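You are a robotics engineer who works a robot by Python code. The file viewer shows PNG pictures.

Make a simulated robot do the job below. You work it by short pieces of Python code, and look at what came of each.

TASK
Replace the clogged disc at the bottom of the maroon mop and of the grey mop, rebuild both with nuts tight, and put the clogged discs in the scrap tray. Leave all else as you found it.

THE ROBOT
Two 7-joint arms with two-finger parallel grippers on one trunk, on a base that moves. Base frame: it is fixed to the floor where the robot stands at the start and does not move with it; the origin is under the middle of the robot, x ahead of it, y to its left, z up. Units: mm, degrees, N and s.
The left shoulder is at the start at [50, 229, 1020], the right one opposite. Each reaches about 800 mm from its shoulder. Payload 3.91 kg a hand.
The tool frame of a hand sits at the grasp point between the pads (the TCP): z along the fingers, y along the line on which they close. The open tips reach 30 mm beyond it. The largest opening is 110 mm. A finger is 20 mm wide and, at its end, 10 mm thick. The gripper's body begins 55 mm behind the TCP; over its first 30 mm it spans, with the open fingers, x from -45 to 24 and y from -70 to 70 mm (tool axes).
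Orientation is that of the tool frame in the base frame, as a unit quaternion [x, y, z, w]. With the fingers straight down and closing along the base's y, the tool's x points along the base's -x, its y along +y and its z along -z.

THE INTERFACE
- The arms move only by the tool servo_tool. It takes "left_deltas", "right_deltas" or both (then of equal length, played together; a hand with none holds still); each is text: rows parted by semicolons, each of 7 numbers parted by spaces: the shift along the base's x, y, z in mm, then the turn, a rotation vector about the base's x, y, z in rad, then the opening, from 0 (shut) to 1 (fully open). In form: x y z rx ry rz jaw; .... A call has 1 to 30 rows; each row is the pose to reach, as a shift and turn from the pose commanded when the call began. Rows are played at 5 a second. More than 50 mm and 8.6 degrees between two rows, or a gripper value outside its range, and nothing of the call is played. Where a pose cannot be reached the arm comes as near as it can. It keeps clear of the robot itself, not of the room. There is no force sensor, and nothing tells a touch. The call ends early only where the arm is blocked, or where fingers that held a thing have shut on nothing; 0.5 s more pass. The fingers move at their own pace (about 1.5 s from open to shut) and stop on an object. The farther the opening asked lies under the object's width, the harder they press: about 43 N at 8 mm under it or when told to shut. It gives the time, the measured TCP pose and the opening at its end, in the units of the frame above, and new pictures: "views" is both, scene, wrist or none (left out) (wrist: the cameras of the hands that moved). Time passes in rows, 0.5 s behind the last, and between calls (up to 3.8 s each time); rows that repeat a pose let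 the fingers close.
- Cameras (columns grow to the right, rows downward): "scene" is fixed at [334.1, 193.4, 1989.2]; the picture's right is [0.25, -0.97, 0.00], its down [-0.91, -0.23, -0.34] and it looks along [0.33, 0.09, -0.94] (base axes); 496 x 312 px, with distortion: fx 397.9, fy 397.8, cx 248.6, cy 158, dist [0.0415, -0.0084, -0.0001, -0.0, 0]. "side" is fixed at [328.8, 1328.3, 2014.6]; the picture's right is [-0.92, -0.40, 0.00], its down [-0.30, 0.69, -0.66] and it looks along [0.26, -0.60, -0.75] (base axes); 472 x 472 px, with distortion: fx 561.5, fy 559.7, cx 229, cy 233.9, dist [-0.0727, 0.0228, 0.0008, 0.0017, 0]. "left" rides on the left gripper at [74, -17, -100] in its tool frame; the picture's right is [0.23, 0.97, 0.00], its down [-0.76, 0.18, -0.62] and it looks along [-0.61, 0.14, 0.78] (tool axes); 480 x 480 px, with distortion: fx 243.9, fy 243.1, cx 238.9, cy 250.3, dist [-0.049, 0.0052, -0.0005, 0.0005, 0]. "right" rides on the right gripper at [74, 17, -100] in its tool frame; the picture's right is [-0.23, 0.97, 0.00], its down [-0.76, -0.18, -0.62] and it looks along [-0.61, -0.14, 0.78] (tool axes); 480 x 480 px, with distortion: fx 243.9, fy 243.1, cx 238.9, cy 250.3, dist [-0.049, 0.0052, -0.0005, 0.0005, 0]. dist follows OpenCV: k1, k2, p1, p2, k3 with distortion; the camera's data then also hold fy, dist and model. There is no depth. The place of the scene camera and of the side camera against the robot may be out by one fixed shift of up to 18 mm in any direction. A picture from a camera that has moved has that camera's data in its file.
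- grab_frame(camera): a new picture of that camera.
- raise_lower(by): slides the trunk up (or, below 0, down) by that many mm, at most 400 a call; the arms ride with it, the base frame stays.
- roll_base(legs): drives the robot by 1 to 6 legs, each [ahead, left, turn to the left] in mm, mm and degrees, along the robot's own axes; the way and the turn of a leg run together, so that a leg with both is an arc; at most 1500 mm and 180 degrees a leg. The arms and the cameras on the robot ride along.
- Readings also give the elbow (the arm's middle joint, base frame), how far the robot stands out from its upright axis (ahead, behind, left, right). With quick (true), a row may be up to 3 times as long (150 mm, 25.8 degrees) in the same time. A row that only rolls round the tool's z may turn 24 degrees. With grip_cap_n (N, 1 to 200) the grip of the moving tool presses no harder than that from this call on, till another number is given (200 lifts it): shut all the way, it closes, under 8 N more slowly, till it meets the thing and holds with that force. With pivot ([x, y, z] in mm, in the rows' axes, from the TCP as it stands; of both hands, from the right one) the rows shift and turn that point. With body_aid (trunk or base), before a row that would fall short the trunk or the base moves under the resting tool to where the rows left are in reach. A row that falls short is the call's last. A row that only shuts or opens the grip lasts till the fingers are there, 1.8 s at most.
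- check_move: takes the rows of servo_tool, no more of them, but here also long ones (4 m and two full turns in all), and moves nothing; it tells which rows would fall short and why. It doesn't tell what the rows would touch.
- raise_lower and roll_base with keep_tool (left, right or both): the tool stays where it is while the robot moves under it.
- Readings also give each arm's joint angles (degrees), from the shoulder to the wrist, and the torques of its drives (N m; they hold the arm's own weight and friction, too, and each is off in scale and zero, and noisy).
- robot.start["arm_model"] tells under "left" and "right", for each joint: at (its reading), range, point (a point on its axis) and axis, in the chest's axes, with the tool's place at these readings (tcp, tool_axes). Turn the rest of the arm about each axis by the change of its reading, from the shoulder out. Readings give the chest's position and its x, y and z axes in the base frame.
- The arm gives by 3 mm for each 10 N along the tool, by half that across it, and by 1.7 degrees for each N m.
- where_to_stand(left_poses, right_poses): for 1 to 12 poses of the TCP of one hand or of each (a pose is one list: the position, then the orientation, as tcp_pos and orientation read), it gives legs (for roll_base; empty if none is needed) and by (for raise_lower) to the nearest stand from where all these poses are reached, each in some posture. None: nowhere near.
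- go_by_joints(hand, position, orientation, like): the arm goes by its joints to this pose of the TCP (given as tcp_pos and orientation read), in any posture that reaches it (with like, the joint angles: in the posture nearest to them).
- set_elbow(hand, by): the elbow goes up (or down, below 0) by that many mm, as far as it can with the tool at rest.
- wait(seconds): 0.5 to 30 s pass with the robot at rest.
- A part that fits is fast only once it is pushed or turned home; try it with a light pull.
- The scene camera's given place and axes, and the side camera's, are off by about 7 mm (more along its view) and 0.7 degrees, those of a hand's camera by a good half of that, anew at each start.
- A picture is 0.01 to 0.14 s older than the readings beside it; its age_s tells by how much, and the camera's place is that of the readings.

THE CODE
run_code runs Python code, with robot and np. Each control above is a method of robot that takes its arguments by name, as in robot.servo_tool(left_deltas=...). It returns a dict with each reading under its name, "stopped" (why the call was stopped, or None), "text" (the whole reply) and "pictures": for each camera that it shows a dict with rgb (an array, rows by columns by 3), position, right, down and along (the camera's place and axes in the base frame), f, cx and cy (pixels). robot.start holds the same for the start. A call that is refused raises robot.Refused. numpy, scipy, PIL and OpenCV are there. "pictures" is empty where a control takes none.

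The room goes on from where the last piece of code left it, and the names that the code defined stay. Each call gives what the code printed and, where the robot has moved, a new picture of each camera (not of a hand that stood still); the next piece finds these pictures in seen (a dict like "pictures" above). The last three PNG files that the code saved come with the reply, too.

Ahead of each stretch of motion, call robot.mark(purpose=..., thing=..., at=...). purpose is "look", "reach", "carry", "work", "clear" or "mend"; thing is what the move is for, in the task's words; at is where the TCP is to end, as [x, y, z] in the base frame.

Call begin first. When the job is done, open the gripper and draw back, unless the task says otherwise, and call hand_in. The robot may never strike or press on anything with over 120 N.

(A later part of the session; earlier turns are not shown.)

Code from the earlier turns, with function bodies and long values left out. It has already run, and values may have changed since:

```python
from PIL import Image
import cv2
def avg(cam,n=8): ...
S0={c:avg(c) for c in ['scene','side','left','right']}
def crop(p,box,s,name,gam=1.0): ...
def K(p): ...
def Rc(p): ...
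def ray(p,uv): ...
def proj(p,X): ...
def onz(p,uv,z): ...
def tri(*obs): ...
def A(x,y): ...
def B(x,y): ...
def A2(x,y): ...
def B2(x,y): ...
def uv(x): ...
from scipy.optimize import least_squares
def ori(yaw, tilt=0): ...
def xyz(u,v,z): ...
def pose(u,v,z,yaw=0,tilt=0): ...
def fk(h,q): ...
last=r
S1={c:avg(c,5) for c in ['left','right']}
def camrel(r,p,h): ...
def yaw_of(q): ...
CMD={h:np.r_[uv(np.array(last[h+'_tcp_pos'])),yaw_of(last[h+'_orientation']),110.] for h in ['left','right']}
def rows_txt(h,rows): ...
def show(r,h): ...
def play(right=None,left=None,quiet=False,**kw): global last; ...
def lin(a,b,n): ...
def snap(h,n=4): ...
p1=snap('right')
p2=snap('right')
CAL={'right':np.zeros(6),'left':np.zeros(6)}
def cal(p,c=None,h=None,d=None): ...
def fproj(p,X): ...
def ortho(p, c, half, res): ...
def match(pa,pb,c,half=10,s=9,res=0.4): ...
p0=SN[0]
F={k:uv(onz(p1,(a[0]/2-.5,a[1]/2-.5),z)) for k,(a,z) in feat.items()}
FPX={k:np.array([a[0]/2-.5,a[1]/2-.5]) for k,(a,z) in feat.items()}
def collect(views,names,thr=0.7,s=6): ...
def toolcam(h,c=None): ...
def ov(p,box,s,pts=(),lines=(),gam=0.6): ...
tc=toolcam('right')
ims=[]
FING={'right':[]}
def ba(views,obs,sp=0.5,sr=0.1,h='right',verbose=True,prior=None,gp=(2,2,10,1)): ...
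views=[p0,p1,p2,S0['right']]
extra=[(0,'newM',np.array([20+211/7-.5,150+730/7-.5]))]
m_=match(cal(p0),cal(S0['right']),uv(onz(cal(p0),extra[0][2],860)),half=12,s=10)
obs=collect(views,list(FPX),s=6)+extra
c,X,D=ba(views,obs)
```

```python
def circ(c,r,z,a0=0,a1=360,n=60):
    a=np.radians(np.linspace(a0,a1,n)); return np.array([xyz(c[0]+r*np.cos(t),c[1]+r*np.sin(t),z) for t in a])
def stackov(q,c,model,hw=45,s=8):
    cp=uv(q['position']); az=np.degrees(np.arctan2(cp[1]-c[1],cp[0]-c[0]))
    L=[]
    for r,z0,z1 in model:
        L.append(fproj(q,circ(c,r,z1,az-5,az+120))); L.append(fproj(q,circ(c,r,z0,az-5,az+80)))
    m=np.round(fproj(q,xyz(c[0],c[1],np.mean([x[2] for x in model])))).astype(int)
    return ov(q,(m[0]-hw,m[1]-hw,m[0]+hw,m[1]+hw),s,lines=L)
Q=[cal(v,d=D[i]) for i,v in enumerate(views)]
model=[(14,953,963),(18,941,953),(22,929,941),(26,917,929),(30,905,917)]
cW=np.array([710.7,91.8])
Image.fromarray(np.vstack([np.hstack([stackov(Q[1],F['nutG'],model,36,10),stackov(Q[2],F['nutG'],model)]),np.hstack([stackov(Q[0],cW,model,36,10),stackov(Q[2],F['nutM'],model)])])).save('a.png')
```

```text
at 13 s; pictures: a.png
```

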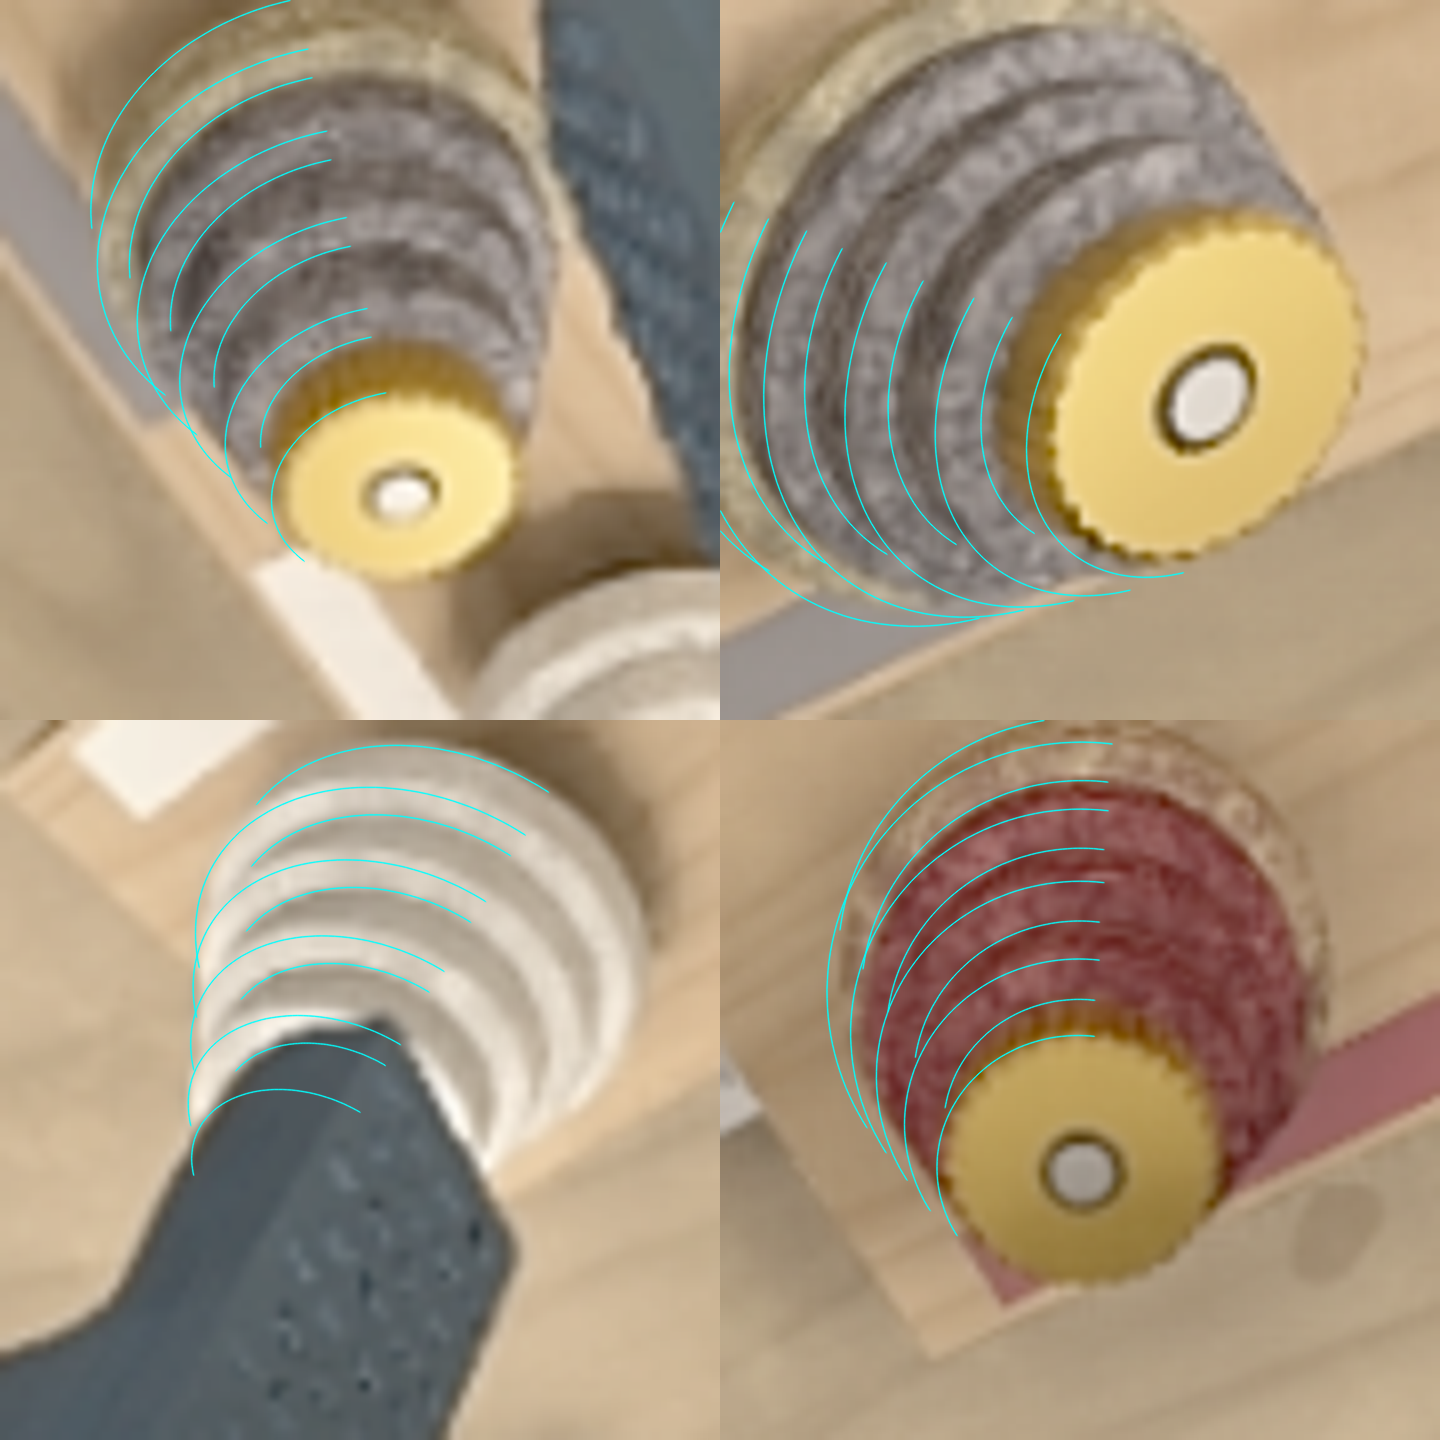

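```python
a=[709.5,317.2,1000,-262,46]; b=[709.5,317.2,985,-280,44]
play(right=lin(CMD['right'],a,8)+lin(a,b,3)); p3=snap('right')
views.append(p3)
obs=collect(views,list(FPX),s=6)+extra
c,X,D=ba(views,obs); CAL['right']=c; F.update(X)
def intool(p,X,d=None):
    # place of the table point X in the tool's axes, by way of the camera
    q=cal(p,d=d); tc=toolcam(p['hand']); return tc['position']+Rc(tc)@(Rc(q).T@(xyz(*X)-q['position']))
print('nut in tool',intool(p3,F['nutM'],D[-1]))
def tcirc(c,r,z,a0=0,a1=360,n=60):
    a=np.radians(np.linspace(a0,a1,n)); return np.c_[c[0]+r*np.cos(a),c[1]+r*np.sin(a),z+0*a]
tc=toolcam('right')
Image.fromarray(ov(p3,(180,160,300,280),8,lines=[fproj(tc,tcirc([0,0],r_,22)) for r_ in (4,13.5)])).save('a.png')
```

```text
r t 15.6 cmd [ 709.5  317.2  985.  -280.    44. ] meas [709.5 317.2 985. ] yaw 80.1 tilt [0.1 0.3] w 43.3 stop None
   q [100.0, 3.2, -105.6, 89.7, -79.5, 75.0, 163.7] tau [13.96, 1.48, 6.12, -1.25, 0.24, -0.09, 0.02]
cal [ 1.33 -4.26  3.23  0.39 -0.09 -0.12  0.38  9.64] [0.21 0.23 0.63 0.08 0.08 0.07 0.2  0.09] rms px 0.09268084621662429 cost 23.18040811655319
[[-0.14  0.19  0.08  0.04  0.07  0.04]
 [-0.54 -0.53  0.52 -0.02  0.   -0.1 ]
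 [ 0.72 -0.09 -0.58 -0.01 -0.02  0.03]
 [ 0.17 -0.1   0.19 -0.03 -0.09 -0.02]
 [-0.14  0.53 -0.23  0.01 -0.02 -0.03]]
BL [757.64 370.76 877.81] [0.48 0.52 1.22] 3
FL [660.5  369.99 877.47] [0.47 0.51 1.23] 3
lab1 [676.24 356.24 879.25] [0.44 0.48 1.27] 3
lab2 [664.81 356.37 878.01] [0.44 0.47 1.16] 4
lab3 [675.81 243.04 877.67] [0.41 0.45 1.25] 4
newM [ 671.19 -165.98  849.51] [1.05 1.26 1.48] 2
nutG [710.13 204.63 962.78] [0.38 0.57 0.86] 3
nutM [709.61 317.47 962.7 ] [0.35 0.34 0.8 ] 3
s1 [863.13 349.03 862.15] [0.89 0.55 1.35] 2
s2 [888.67 328.25 862.14] [1.01 0.54 1.36] 2
s3 [832.72 306.39 861.35] [0.75 0.46 1.3 ] 3
s4 [837.4  339.54 862.12] [0.75 0.5  1.28] 3
s5 [880.78 201.94 861.72] [1.09 0.87 1.67] 2
s6 [858.14 136.12 859.55] [1.01 1.18 1.72] 2
spot1 [633.39 310.12 841.88] [0.54 0.41 1.44] 4
spot2 [586.12 446.73 842.52] [0.83 0.9  1.5 ] 3
spot3 [938.09 266.77 842.16] [1.3  0.62 1.52] 3
spot4 [949.6  181.32 841.49] [1.57 1.11 1.98] 2
spot5 [596.    78.95 842.34] [0.85 1.32 1.78] 3
spot6 [562.99 464.83 842.56] [0.95 1.01 1.53] 3
nut in tool [ 0.5  0.4 22.8]
at 16 s; pictures: scene, right, side, a.png
```

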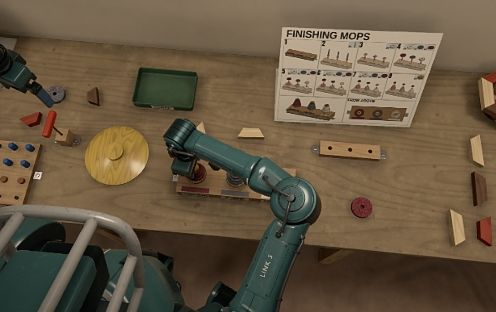

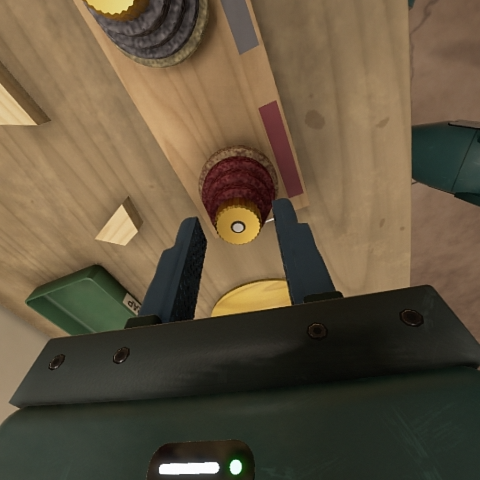

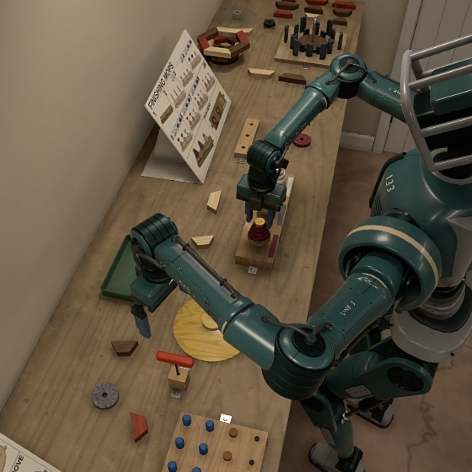

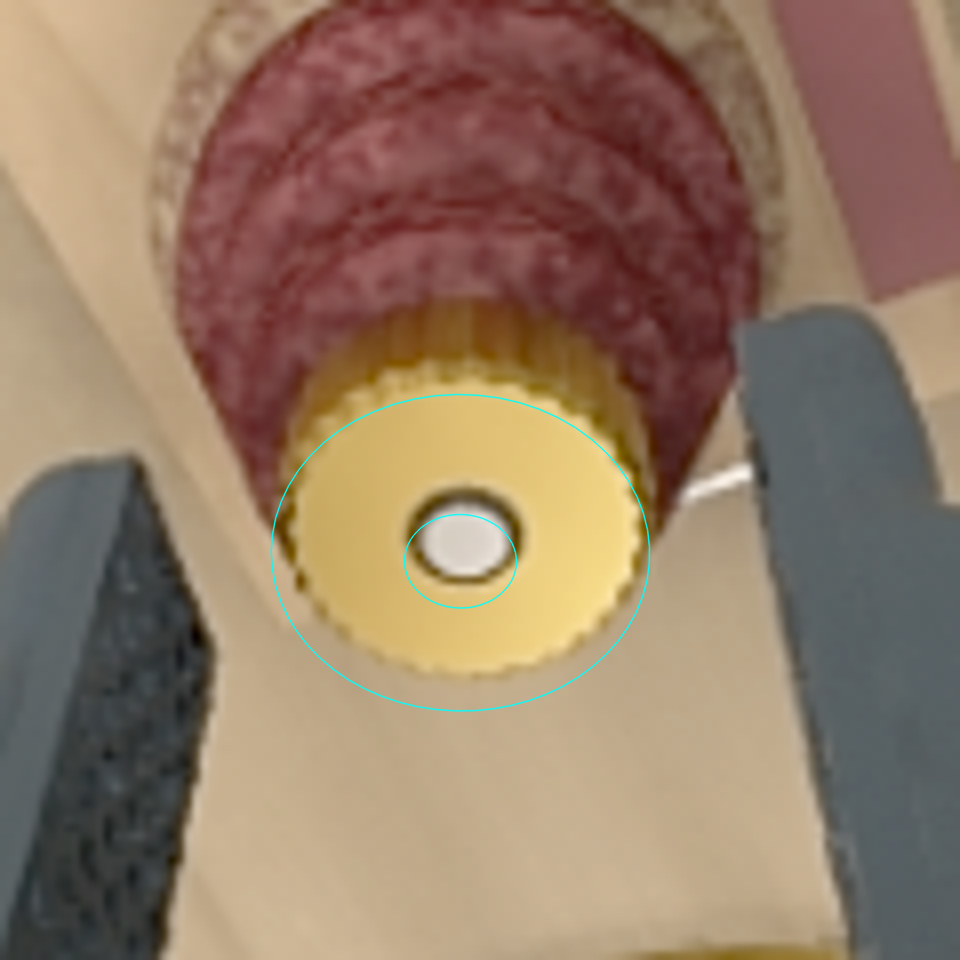

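```python
def tip(p,X,half=7):
    q=cal(p); c=np.array(X,float)
    for it in range(3):
        a,px=ortho(q,c,half,0.1); a=a.astype(float); b=a[...,2]-0.45*a[...,0]
        g=np.arange(-half,half+.05,0.1); du,dv=np.meshgrid(-g,-g,indexing='ij'); ins=np.hypot(du,dv)<half
        hi=np.percentile(b[ins],93); lo=np.percentile(b[ins],40); w=(b>(hi+lo)/2)&ins
        c=c+[du[w].mean(),dv[w].mean(),0]
    return fproj(q,xyz(*c)),np.sqrt(w.sum()*.01/np.pi)*2
ex2=[]
for i in (0,1,2,4):
    for k in ('nutM','nutG'):
        if i==4 and k=='nutG': continue
        px,d_=tip(views[i],F[k]); print(i,k,px,d_); ex2.append((i,k,px))
obs=collect(views,[k for k in FPX if 'nut' not in k],s=6)+extra+ex2
c,X,D=ba(views,obs); CAL['right']=c; F.update(X)
print('nut in tool',intool(p3,F['nutM'],D[-1]))
Q=[cal(v,d=D[i]) for i,v in enumerate(views)]
z0=F['nutM'][2]-0.5
model=[(13,z0-10,z0),(17,z0-22,z0-10),(21,z0-34,z0-22),(25,z0-46,z0-34),(29,z0-58,z0-46)]
Image.fromarray(np.vstack([np.hstack([stackov(Q[1],F['nutG'],model,36,10),stackov(Q[2],F['nutG'],model)]),np.hstack([stackov(Q[0],cW,model,36,10),stackov(Q[4],F['nutM'],model,60,6)])])).save('a.png')
```

```text
0 nutM [309.8 134.7] 5.9075795315163395
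0 nutG [209.9 197.1] 5.598853238957037
1 nutM [234.1 172.9] 5.844742679130059
1 nutG [291.8 257.2] 5.535962052053407
2 nutM [237.8 189.1] 6.107857125108631
2 nutG [386.6 115.5] 6.089066886041567
4 nutM [237.7 227.1] 6.1068147397225765
cal [ 1.31 -4.22  3.21  0.41 -0.09 -0.12  0.39  9.64] [0.21 0.22 0.63 0.08 0.08 0.07 0.2  0.09] rms px 0.09267073768888431 cost 23.733802629277463
[[-0.23  0.12  0.07  0.05  0.06  0.04]
 [-0.54 -0.47  0.49 -0.02  0.   -0.11]
 [ 0.76 -0.17 -0.65  0.01 -0.02  0.03]
 [ 0.17 -0.1   0.19 -0.03 -0.09 -0.02]
 [-0.08  0.71 -0.15 -0.02 -0.01 -0.03]]
BL [757.67 370.84 877.67] [0.47 0.52 1.21] 3
FL [660.47 370.06 877.28] [0.47 0.51 1.22] 3
lab1 [676.22 356.3  879.06] [0.43 0.48 1.26] 3
lab2 [664.8  356.44 877.9 ] [0.44 0.47 1.15] 4
lab3 [675.83 243.04 877.51] [0.41 0.46 1.24] 4
newM [ 671.2  -165.93  849.41] [1.05 1.26 1.47] 2
nutG [709.94 203.59 962.73] [0.38 0.57 0.84] 3
nutM [709.46 317.15 962.49] [0.34 0.35 0.75] 4
s1 [863.21 349.1  862.03] [0.88 0.55 1.34] 2
s2 [888.77 328.32 862.02] [1.   0.54 1.35] 2
s3 [832.77 306.45 861.28] [0.74 0.46 1.29] 3
s4 [837.46 339.6  862.02] [0.74 0.5  1.27] 3
s5 [880.88 201.94 861.58] [1.07 0.88 1.66] 2
s6 [858.23 136.09 859.39] [1.   1.18 1.71] 2
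spot1 [633.36 310.17 841.69] [0.54 0.42 1.42] 4
spot2 [586.06 446.85 842.36] [0.82 0.89 1.49] 3
spot3 [938.2  266.81 842.06] [1.28 0.62 1.5 ] 3
spot4 [949.73 181.33 841.36] [1.56 1.11 1.97] 2
spot5 [595.97  78.83 842.05] [0.85 1.31 1.75] 3
spot6 [562.92 464.95 842.41] [0.94 1.   1.51] 3
nut in tool [ 0.9  0.6 23.1]
at 16 s; pictures: a.png
```

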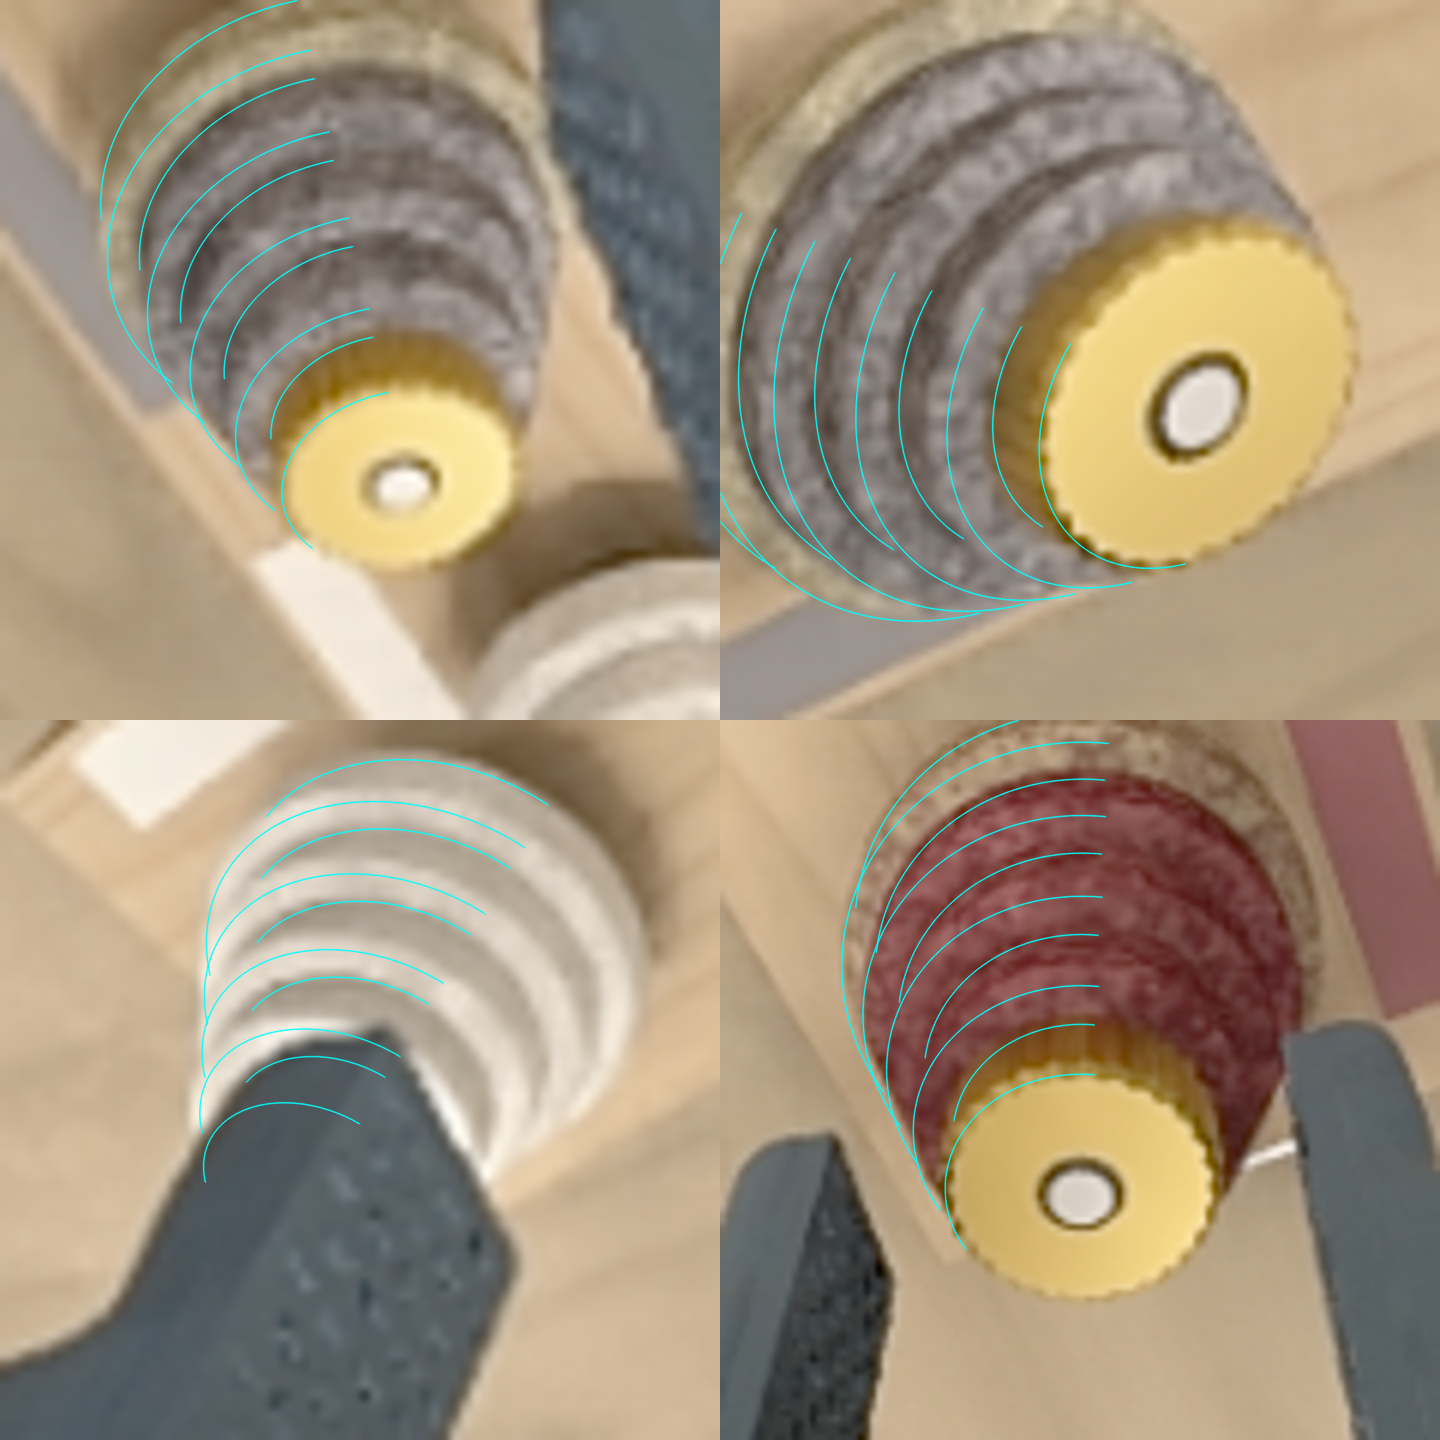

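```python
robot.mark(purpose='work',thing='nut of the maroon mop',at=[float(a) for a in xyz(709.1,316.6,984)])
g=np.array([709.1,316.6,984,-280,34]); g2=g.copy(); g2[4]=0
play(right=[g,g2]); pa=snap('right')
e=g2.copy(); e[3]=-180; 
play(right=lin(g2,e,5)); pb=snap('right')
def zoom(ps,box=(170,130,310,270),s=5,name='a.png',**kw):
    Image.fromarray(np.hstack([ov(p,box,s,**kw) for p in ps])).save(name)
zoom([pa,pb])
Image.fromarray(np.hstack([(255*(ortho(cal(q),[709.5,317.2,916],40,0.15)[0]/255.)**.6).astype(np.uint8) for q in (p2,pa,pb)])).save('b.png')
```

```text
r t 16.3 cmd [ 709.1  316.6  984.  -280.     0. ] meas [709.8 316.2 984.2] yaw 80.1 tilt [-0.  -0.2] w 25.6 stop None
   q [100.0, 3.1, -105.7, 89.7, -79.6, 75.2, 163.8] tau [14.24, 1.14, 6.01, -1.02, 0.32, -0.18, 0.06]
r t 17.8 cmd [ 709.1  316.6  984.  -180.     0. ] meas [708.6 318.1 985.4] yaw -180.1 tilt [0.  0.1] w 25.0 stop None
   q [96.1, 4.1, -101.3, 89.9, -83.8, 79.2, 64.7] tau [13.61, 0.93, 6.36, -0.99, 0.15, -0.22, 0.1]
at 18 s; pictures: scene, right, side, a.png, b.png
```

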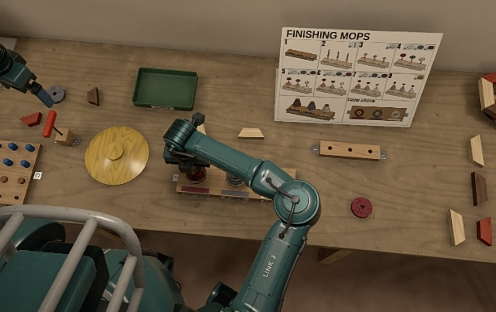

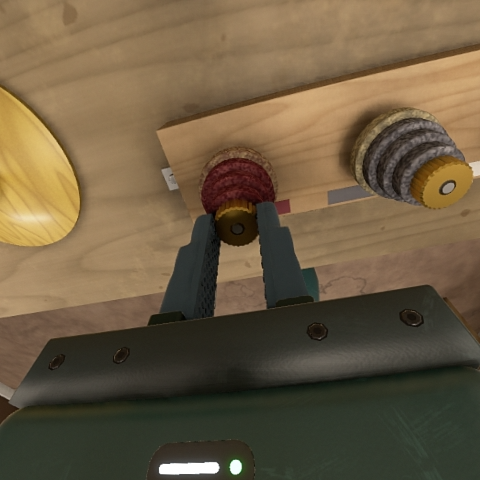

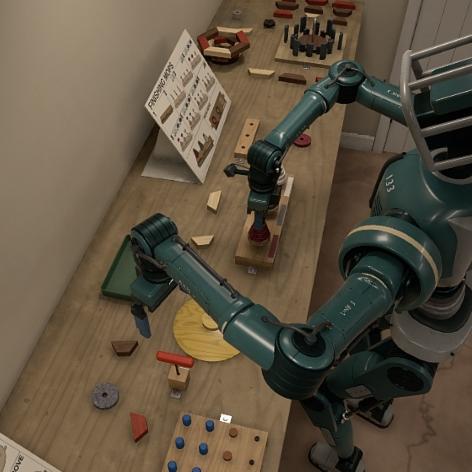

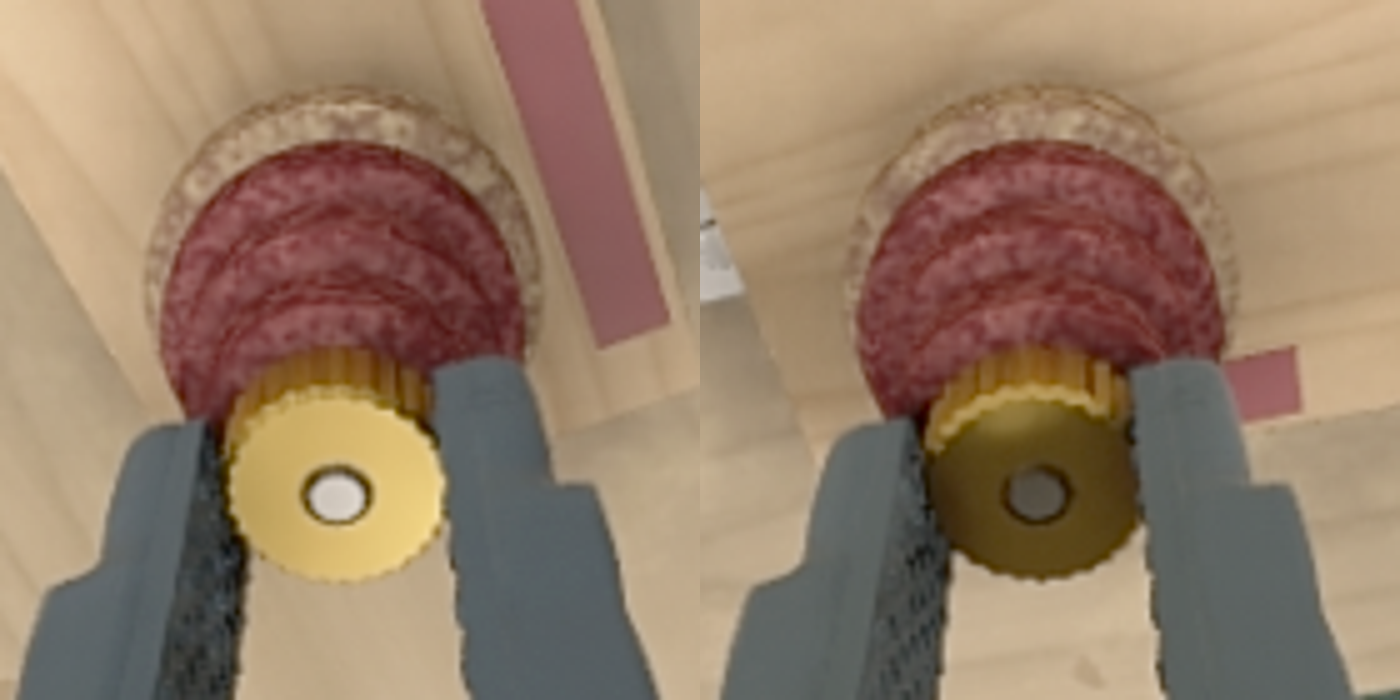

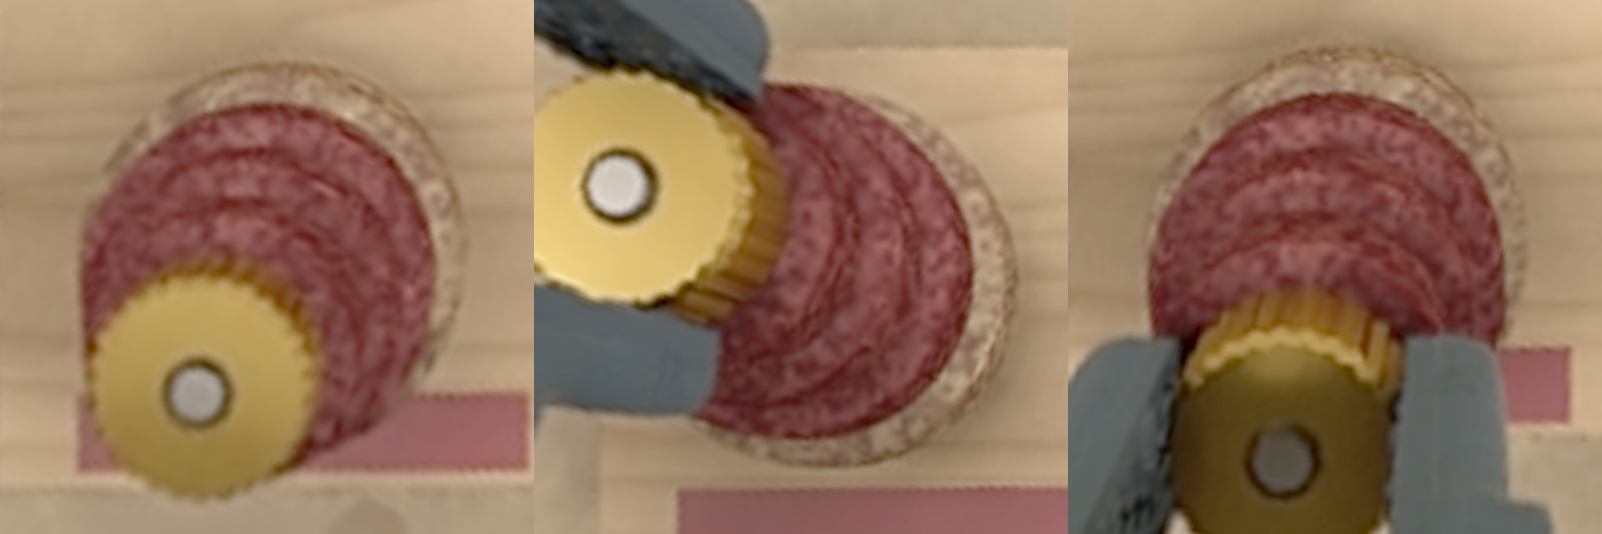

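```python
s=CMD['right'].copy(); e=s.copy(); e[3]=48; e[2]+=1.8
try: play(right=lin(s,e,10))
except robot.Refused as ex:
    print(ex); e[2]=s[2]; play(right=lin(s,e,10))
pc=snap('right')
zoom([pa,pb,pc],(200,180,280,260),8)
```

```text
r t 20.4 cmd [709.1 316.6 985.8  48.    0. ] meas [709.1 316.2 985.9] yaw 48.1 tilt [-0.2 -0.2] w 25.0 stop None
   q [91.7, 4.6, -96.3, 89.6, -88.2, 84.0, -163.2] tau [15.17, 0.73, 7.18, -0.88, 0.06, -0.18, 0.01]
at 20 s; pictures: scene, right, side, a.png
```

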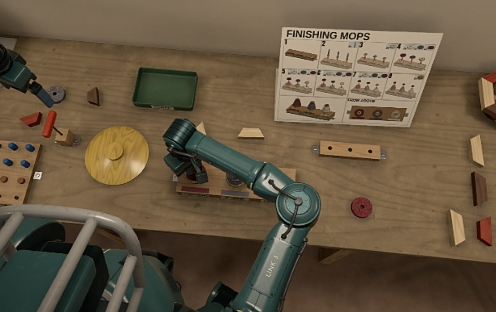

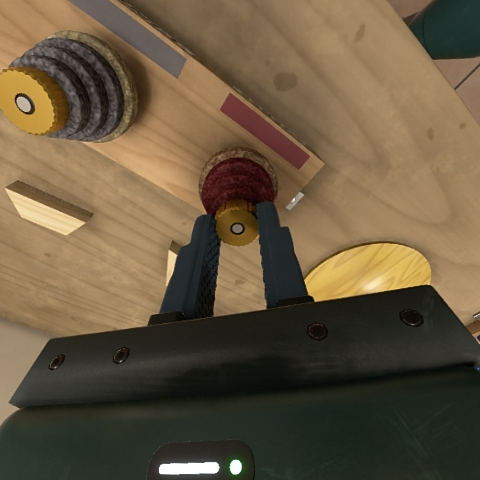

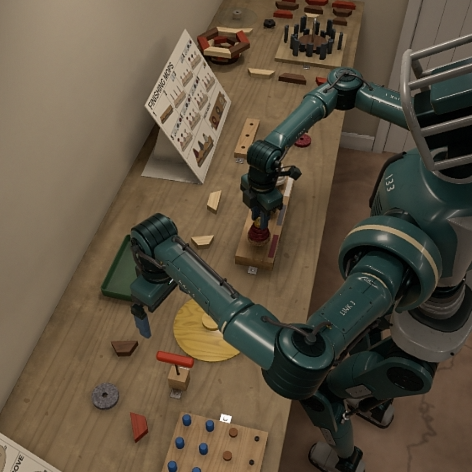

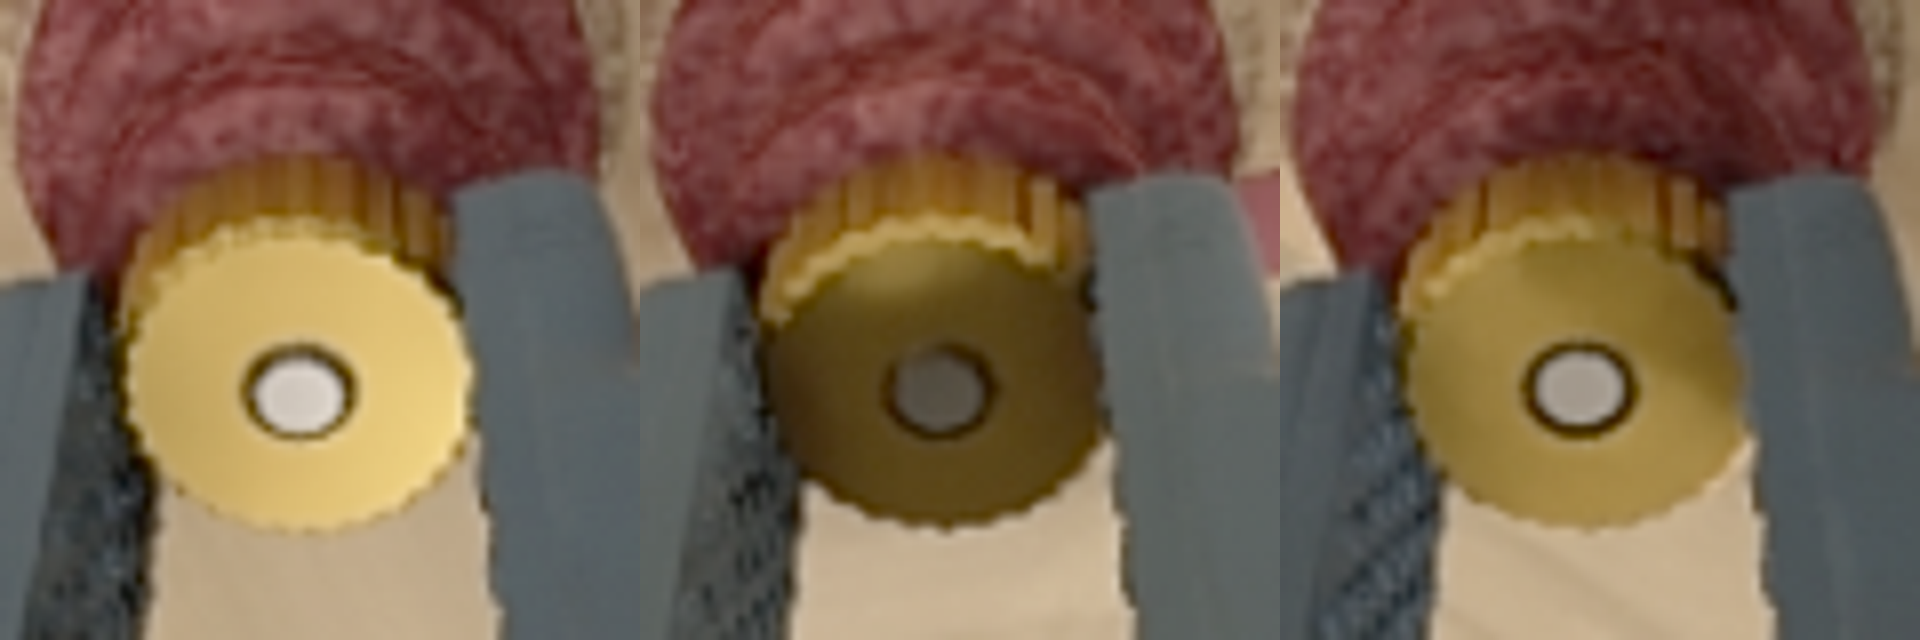

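```python
def tiptool(p,z=22):
    tc=toolcam(p['hand']); q=dict(tc); q['rgb']=p['rgb']; c=np.array([0.8,0.3,z]); half=6.5
    g=np.arange(-half,half+.05,0.1); dx,dy=np.meshgrid(g,g,indexing='ij'); ins=np.hypot(dx,dy)<half
    for it in range(3):
        px=fproj(tc,np.stack([c[0]+dx,c[1]+dy,z+0*dx],-1)).astype(np.float32)
        a=cv2.remap(p['rgb'],px[...,0],px[...,1],cv2.INTER_CUBIC).astype(float); b=a[...,2]-0.35*a[...,0]
        hi=np.percentile(b[ins],95); lo=np.percentile(b[ins],40); w=(b>(hi+lo)/2)&ins
        c=c+[dx[w].mean(),dy[w].mean(),0]
    return np.round(c,2).tolist(),round(float(np.sqrt(w.sum()*.01/np.pi)*2),2)
e=CMD['right'].copy(); e[2]+=2.5
play(right=[e]); pd_=snap('right')
for q in (pa,pb,pc,pd_): print(tiptool(q))
zoom([pc,pd_])
```

```text
r t 20.7 cmd [709.1 316.6 988.3  48.    0. ] meas [709.1 316.2 985.9] yaw 48.0 tilt [-0.1 -0. ] w 25.0 stop None
   q [91.7, 4.7, -96.3, 89.7, -88.2, 84.0, -163.2] tau [17.5, 0.96, 8.83, -0.8, 0.21, -0.01, 0.08]
([0.42, 0.07, 22.0], 5.95)
([0.69, 0.06, 22.0], 6.08)
([1.05, 0.23, 22.0], 5.98)
([1.06, 0.22, 22.0], 6.01)
at 21 s; pictures: scene, side, a.png
```

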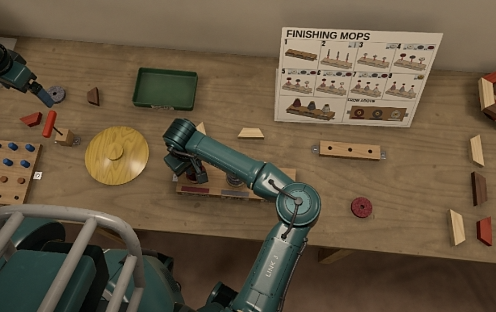

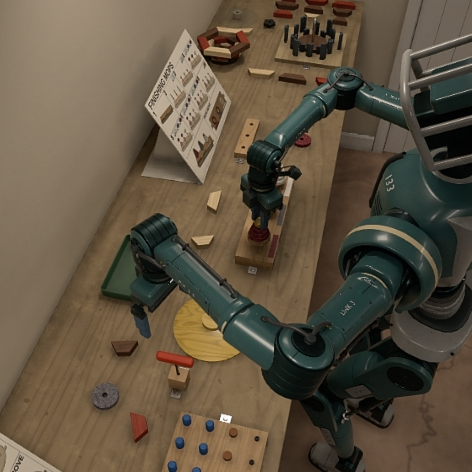

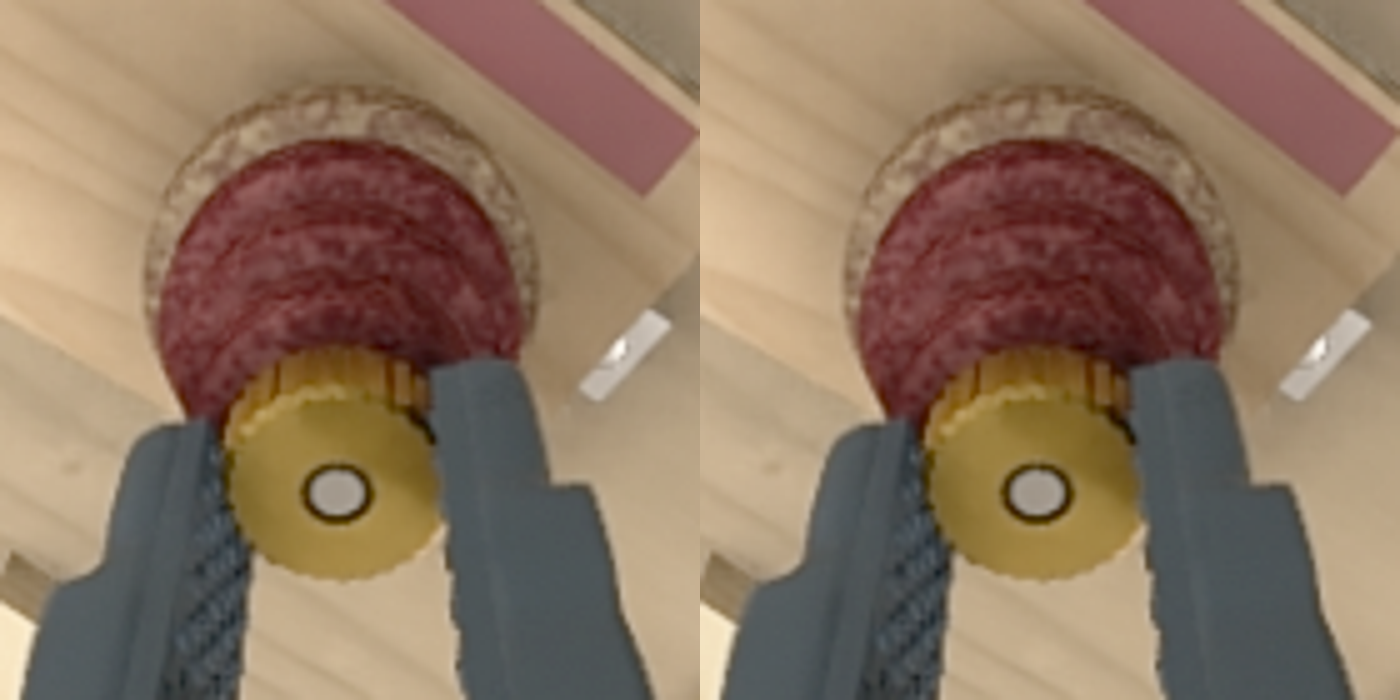

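```python
Y0,Y1=-280,48
def unscrew(c,z,first=False):
    s=CMD['right'].copy()
    g=np.array([c[0],c[1],z,Y0,36.])
    rows=[]
    if not first:
        o=s.copy(); o[4]=36
        rows=[o]+lin(o,g,14)
    g2=g.copy(); g2[4]=0
    play(right=rows+[g2],quiet=True); a=snap('right',2)
    e=g2.copy(); e[3]=Y1; e[2]+=1.15
    rows=lin(g2,e,14)
    for i,w in enumerate(rows): w[2]+=2.2*max(0,i-3)/10
    play(right=rows); b=snap('right',2)
    print('tip',tiptool(a),tiptool(b)); return a,b
cM=np.array([709.1,316.6])
a,b=unscrew(cM,985.2)
zoom([a,b])
```

```text
r t 28.3 cmd [709.1 316.6 988.6  48.    0. ] meas [710.5 317.1 987.6] yaw 47.7 tilt [-0.1 -0. ] w 25.2 stop None
   q [91.8, 4.7, -96.1, 89.6, -88.0, 84.1, -163.1] tau [16.07, 0.3, 8.04, -1.25, 0.03, -0.05, 0.0]
tip ([1.88, 0.24, 22.0], 5.92) ([2.55, 0.46, 22.0], 5.87)
at 28 s; pictures: scene, side, a.png
```

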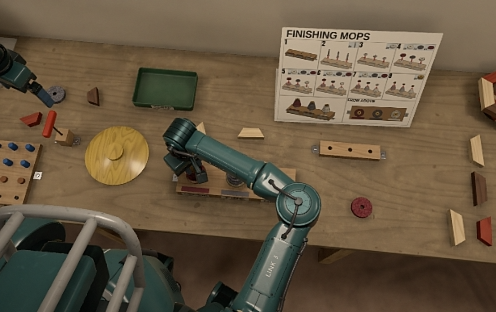

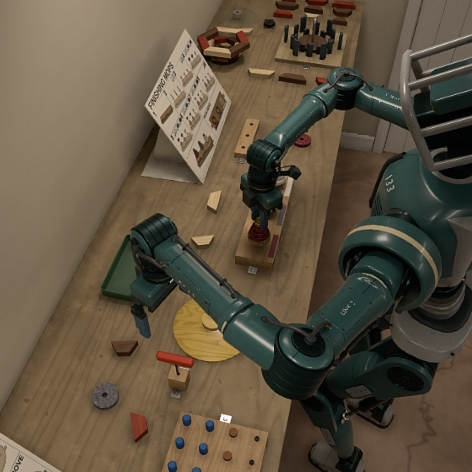

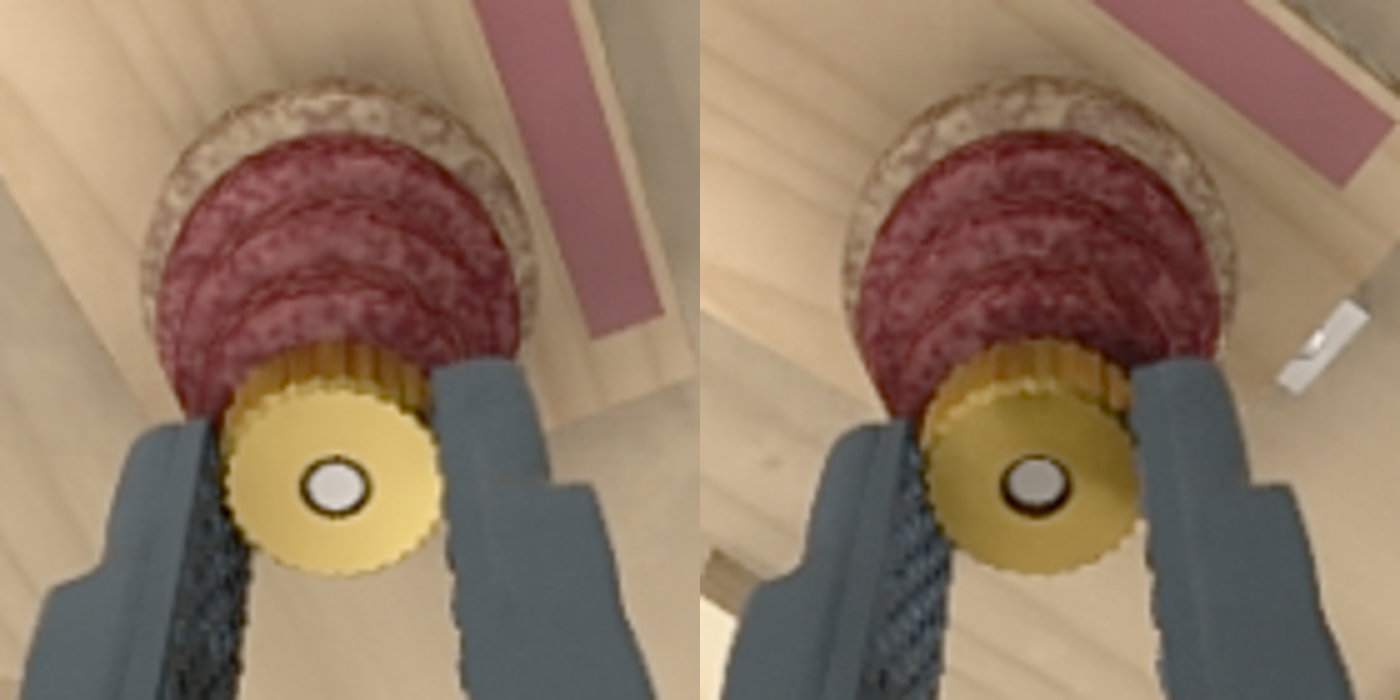

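```python
a,b=unscrew(cM,985.8)
zoom([a,b])
```

```text
r t 36.0 cmd [709.1 316.6 989.1  48.    0. ] meas [711.4 317.4 986.5] yaw 48.0 tilt [-0.2  0.2] w 25.4 stop None
   q [91.8, 4.7, -96.0, 89.6, -88.0, 84.1, -163.2] tau [16.17, 0.4, 8.33, -1.25, -0.01, -0.06, 0.04]
tip ([1.96, 0.33, 22.0], 5.84) ([2.6, 0.52, 22.0], 5.77)
at 36 s; pictures: scene, side, a.png
```

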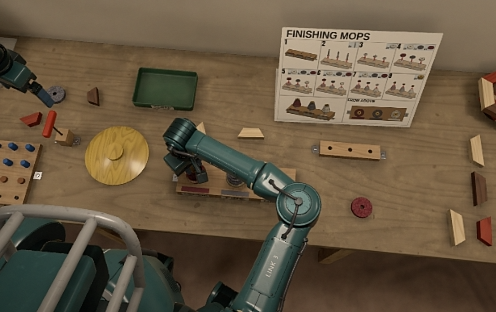

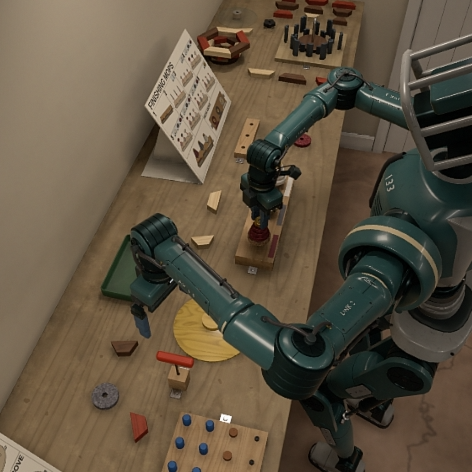

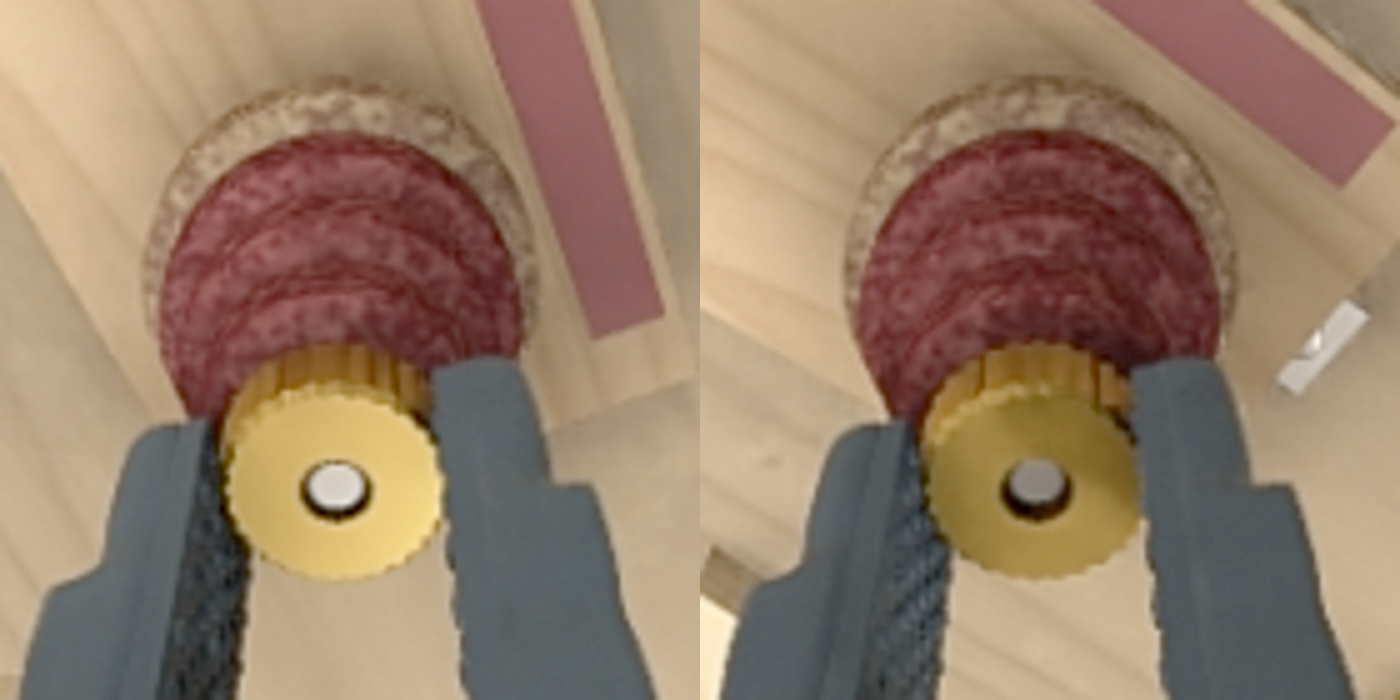

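```python
nst=3; pics=[]
for k in range(2):
    a,b=unscrew(cM,983.5+1.14*nst); nst+=1; pics+=[a,b]
    tq=last['right_joint torques']
    if tq[0]+tq[2]<23.2: break
zoom(pics,(180,135,300,265),4)
print(nst)
```

```text
r t 43.4 cmd [709.1 316.6 990.3  48.    0. ] meas [709.2 315.6 988.4] yaw 48.0 tilt [ 0.  -0.1] w 25.3 stop None
   q [91.9, 4.7, -96.0, 89.7, -88.2, 84.3, -163.1] tau [16.11, 0.45, 8.38, -1.21, 0.08, 0.01, 0.04]
tip ([2.83, 0.54, 22.0], 5.75) ([3.27, 0.62, 22.0], 5.28)
r t 50.8 cmd [709.1 316.6 991.4  48.    0. ] meas [709.6 316.9 992.3] yaw 48.1 tilt [0.1 0.1] w 25.6 stop None
   q [92.0, 4.9, -95.5, 89.9, -88.0, 84.5, -163.3] tau [13.7, 0.49, 6.52, -0.6, 0.19, -0.24, 0.03]
tip ([2.46, 0.55, 22.0], 5.38) ([0.65, 0.09, 22.0], 8.42)
5
at 51 s; pictures: scene, right, side, a.png
```

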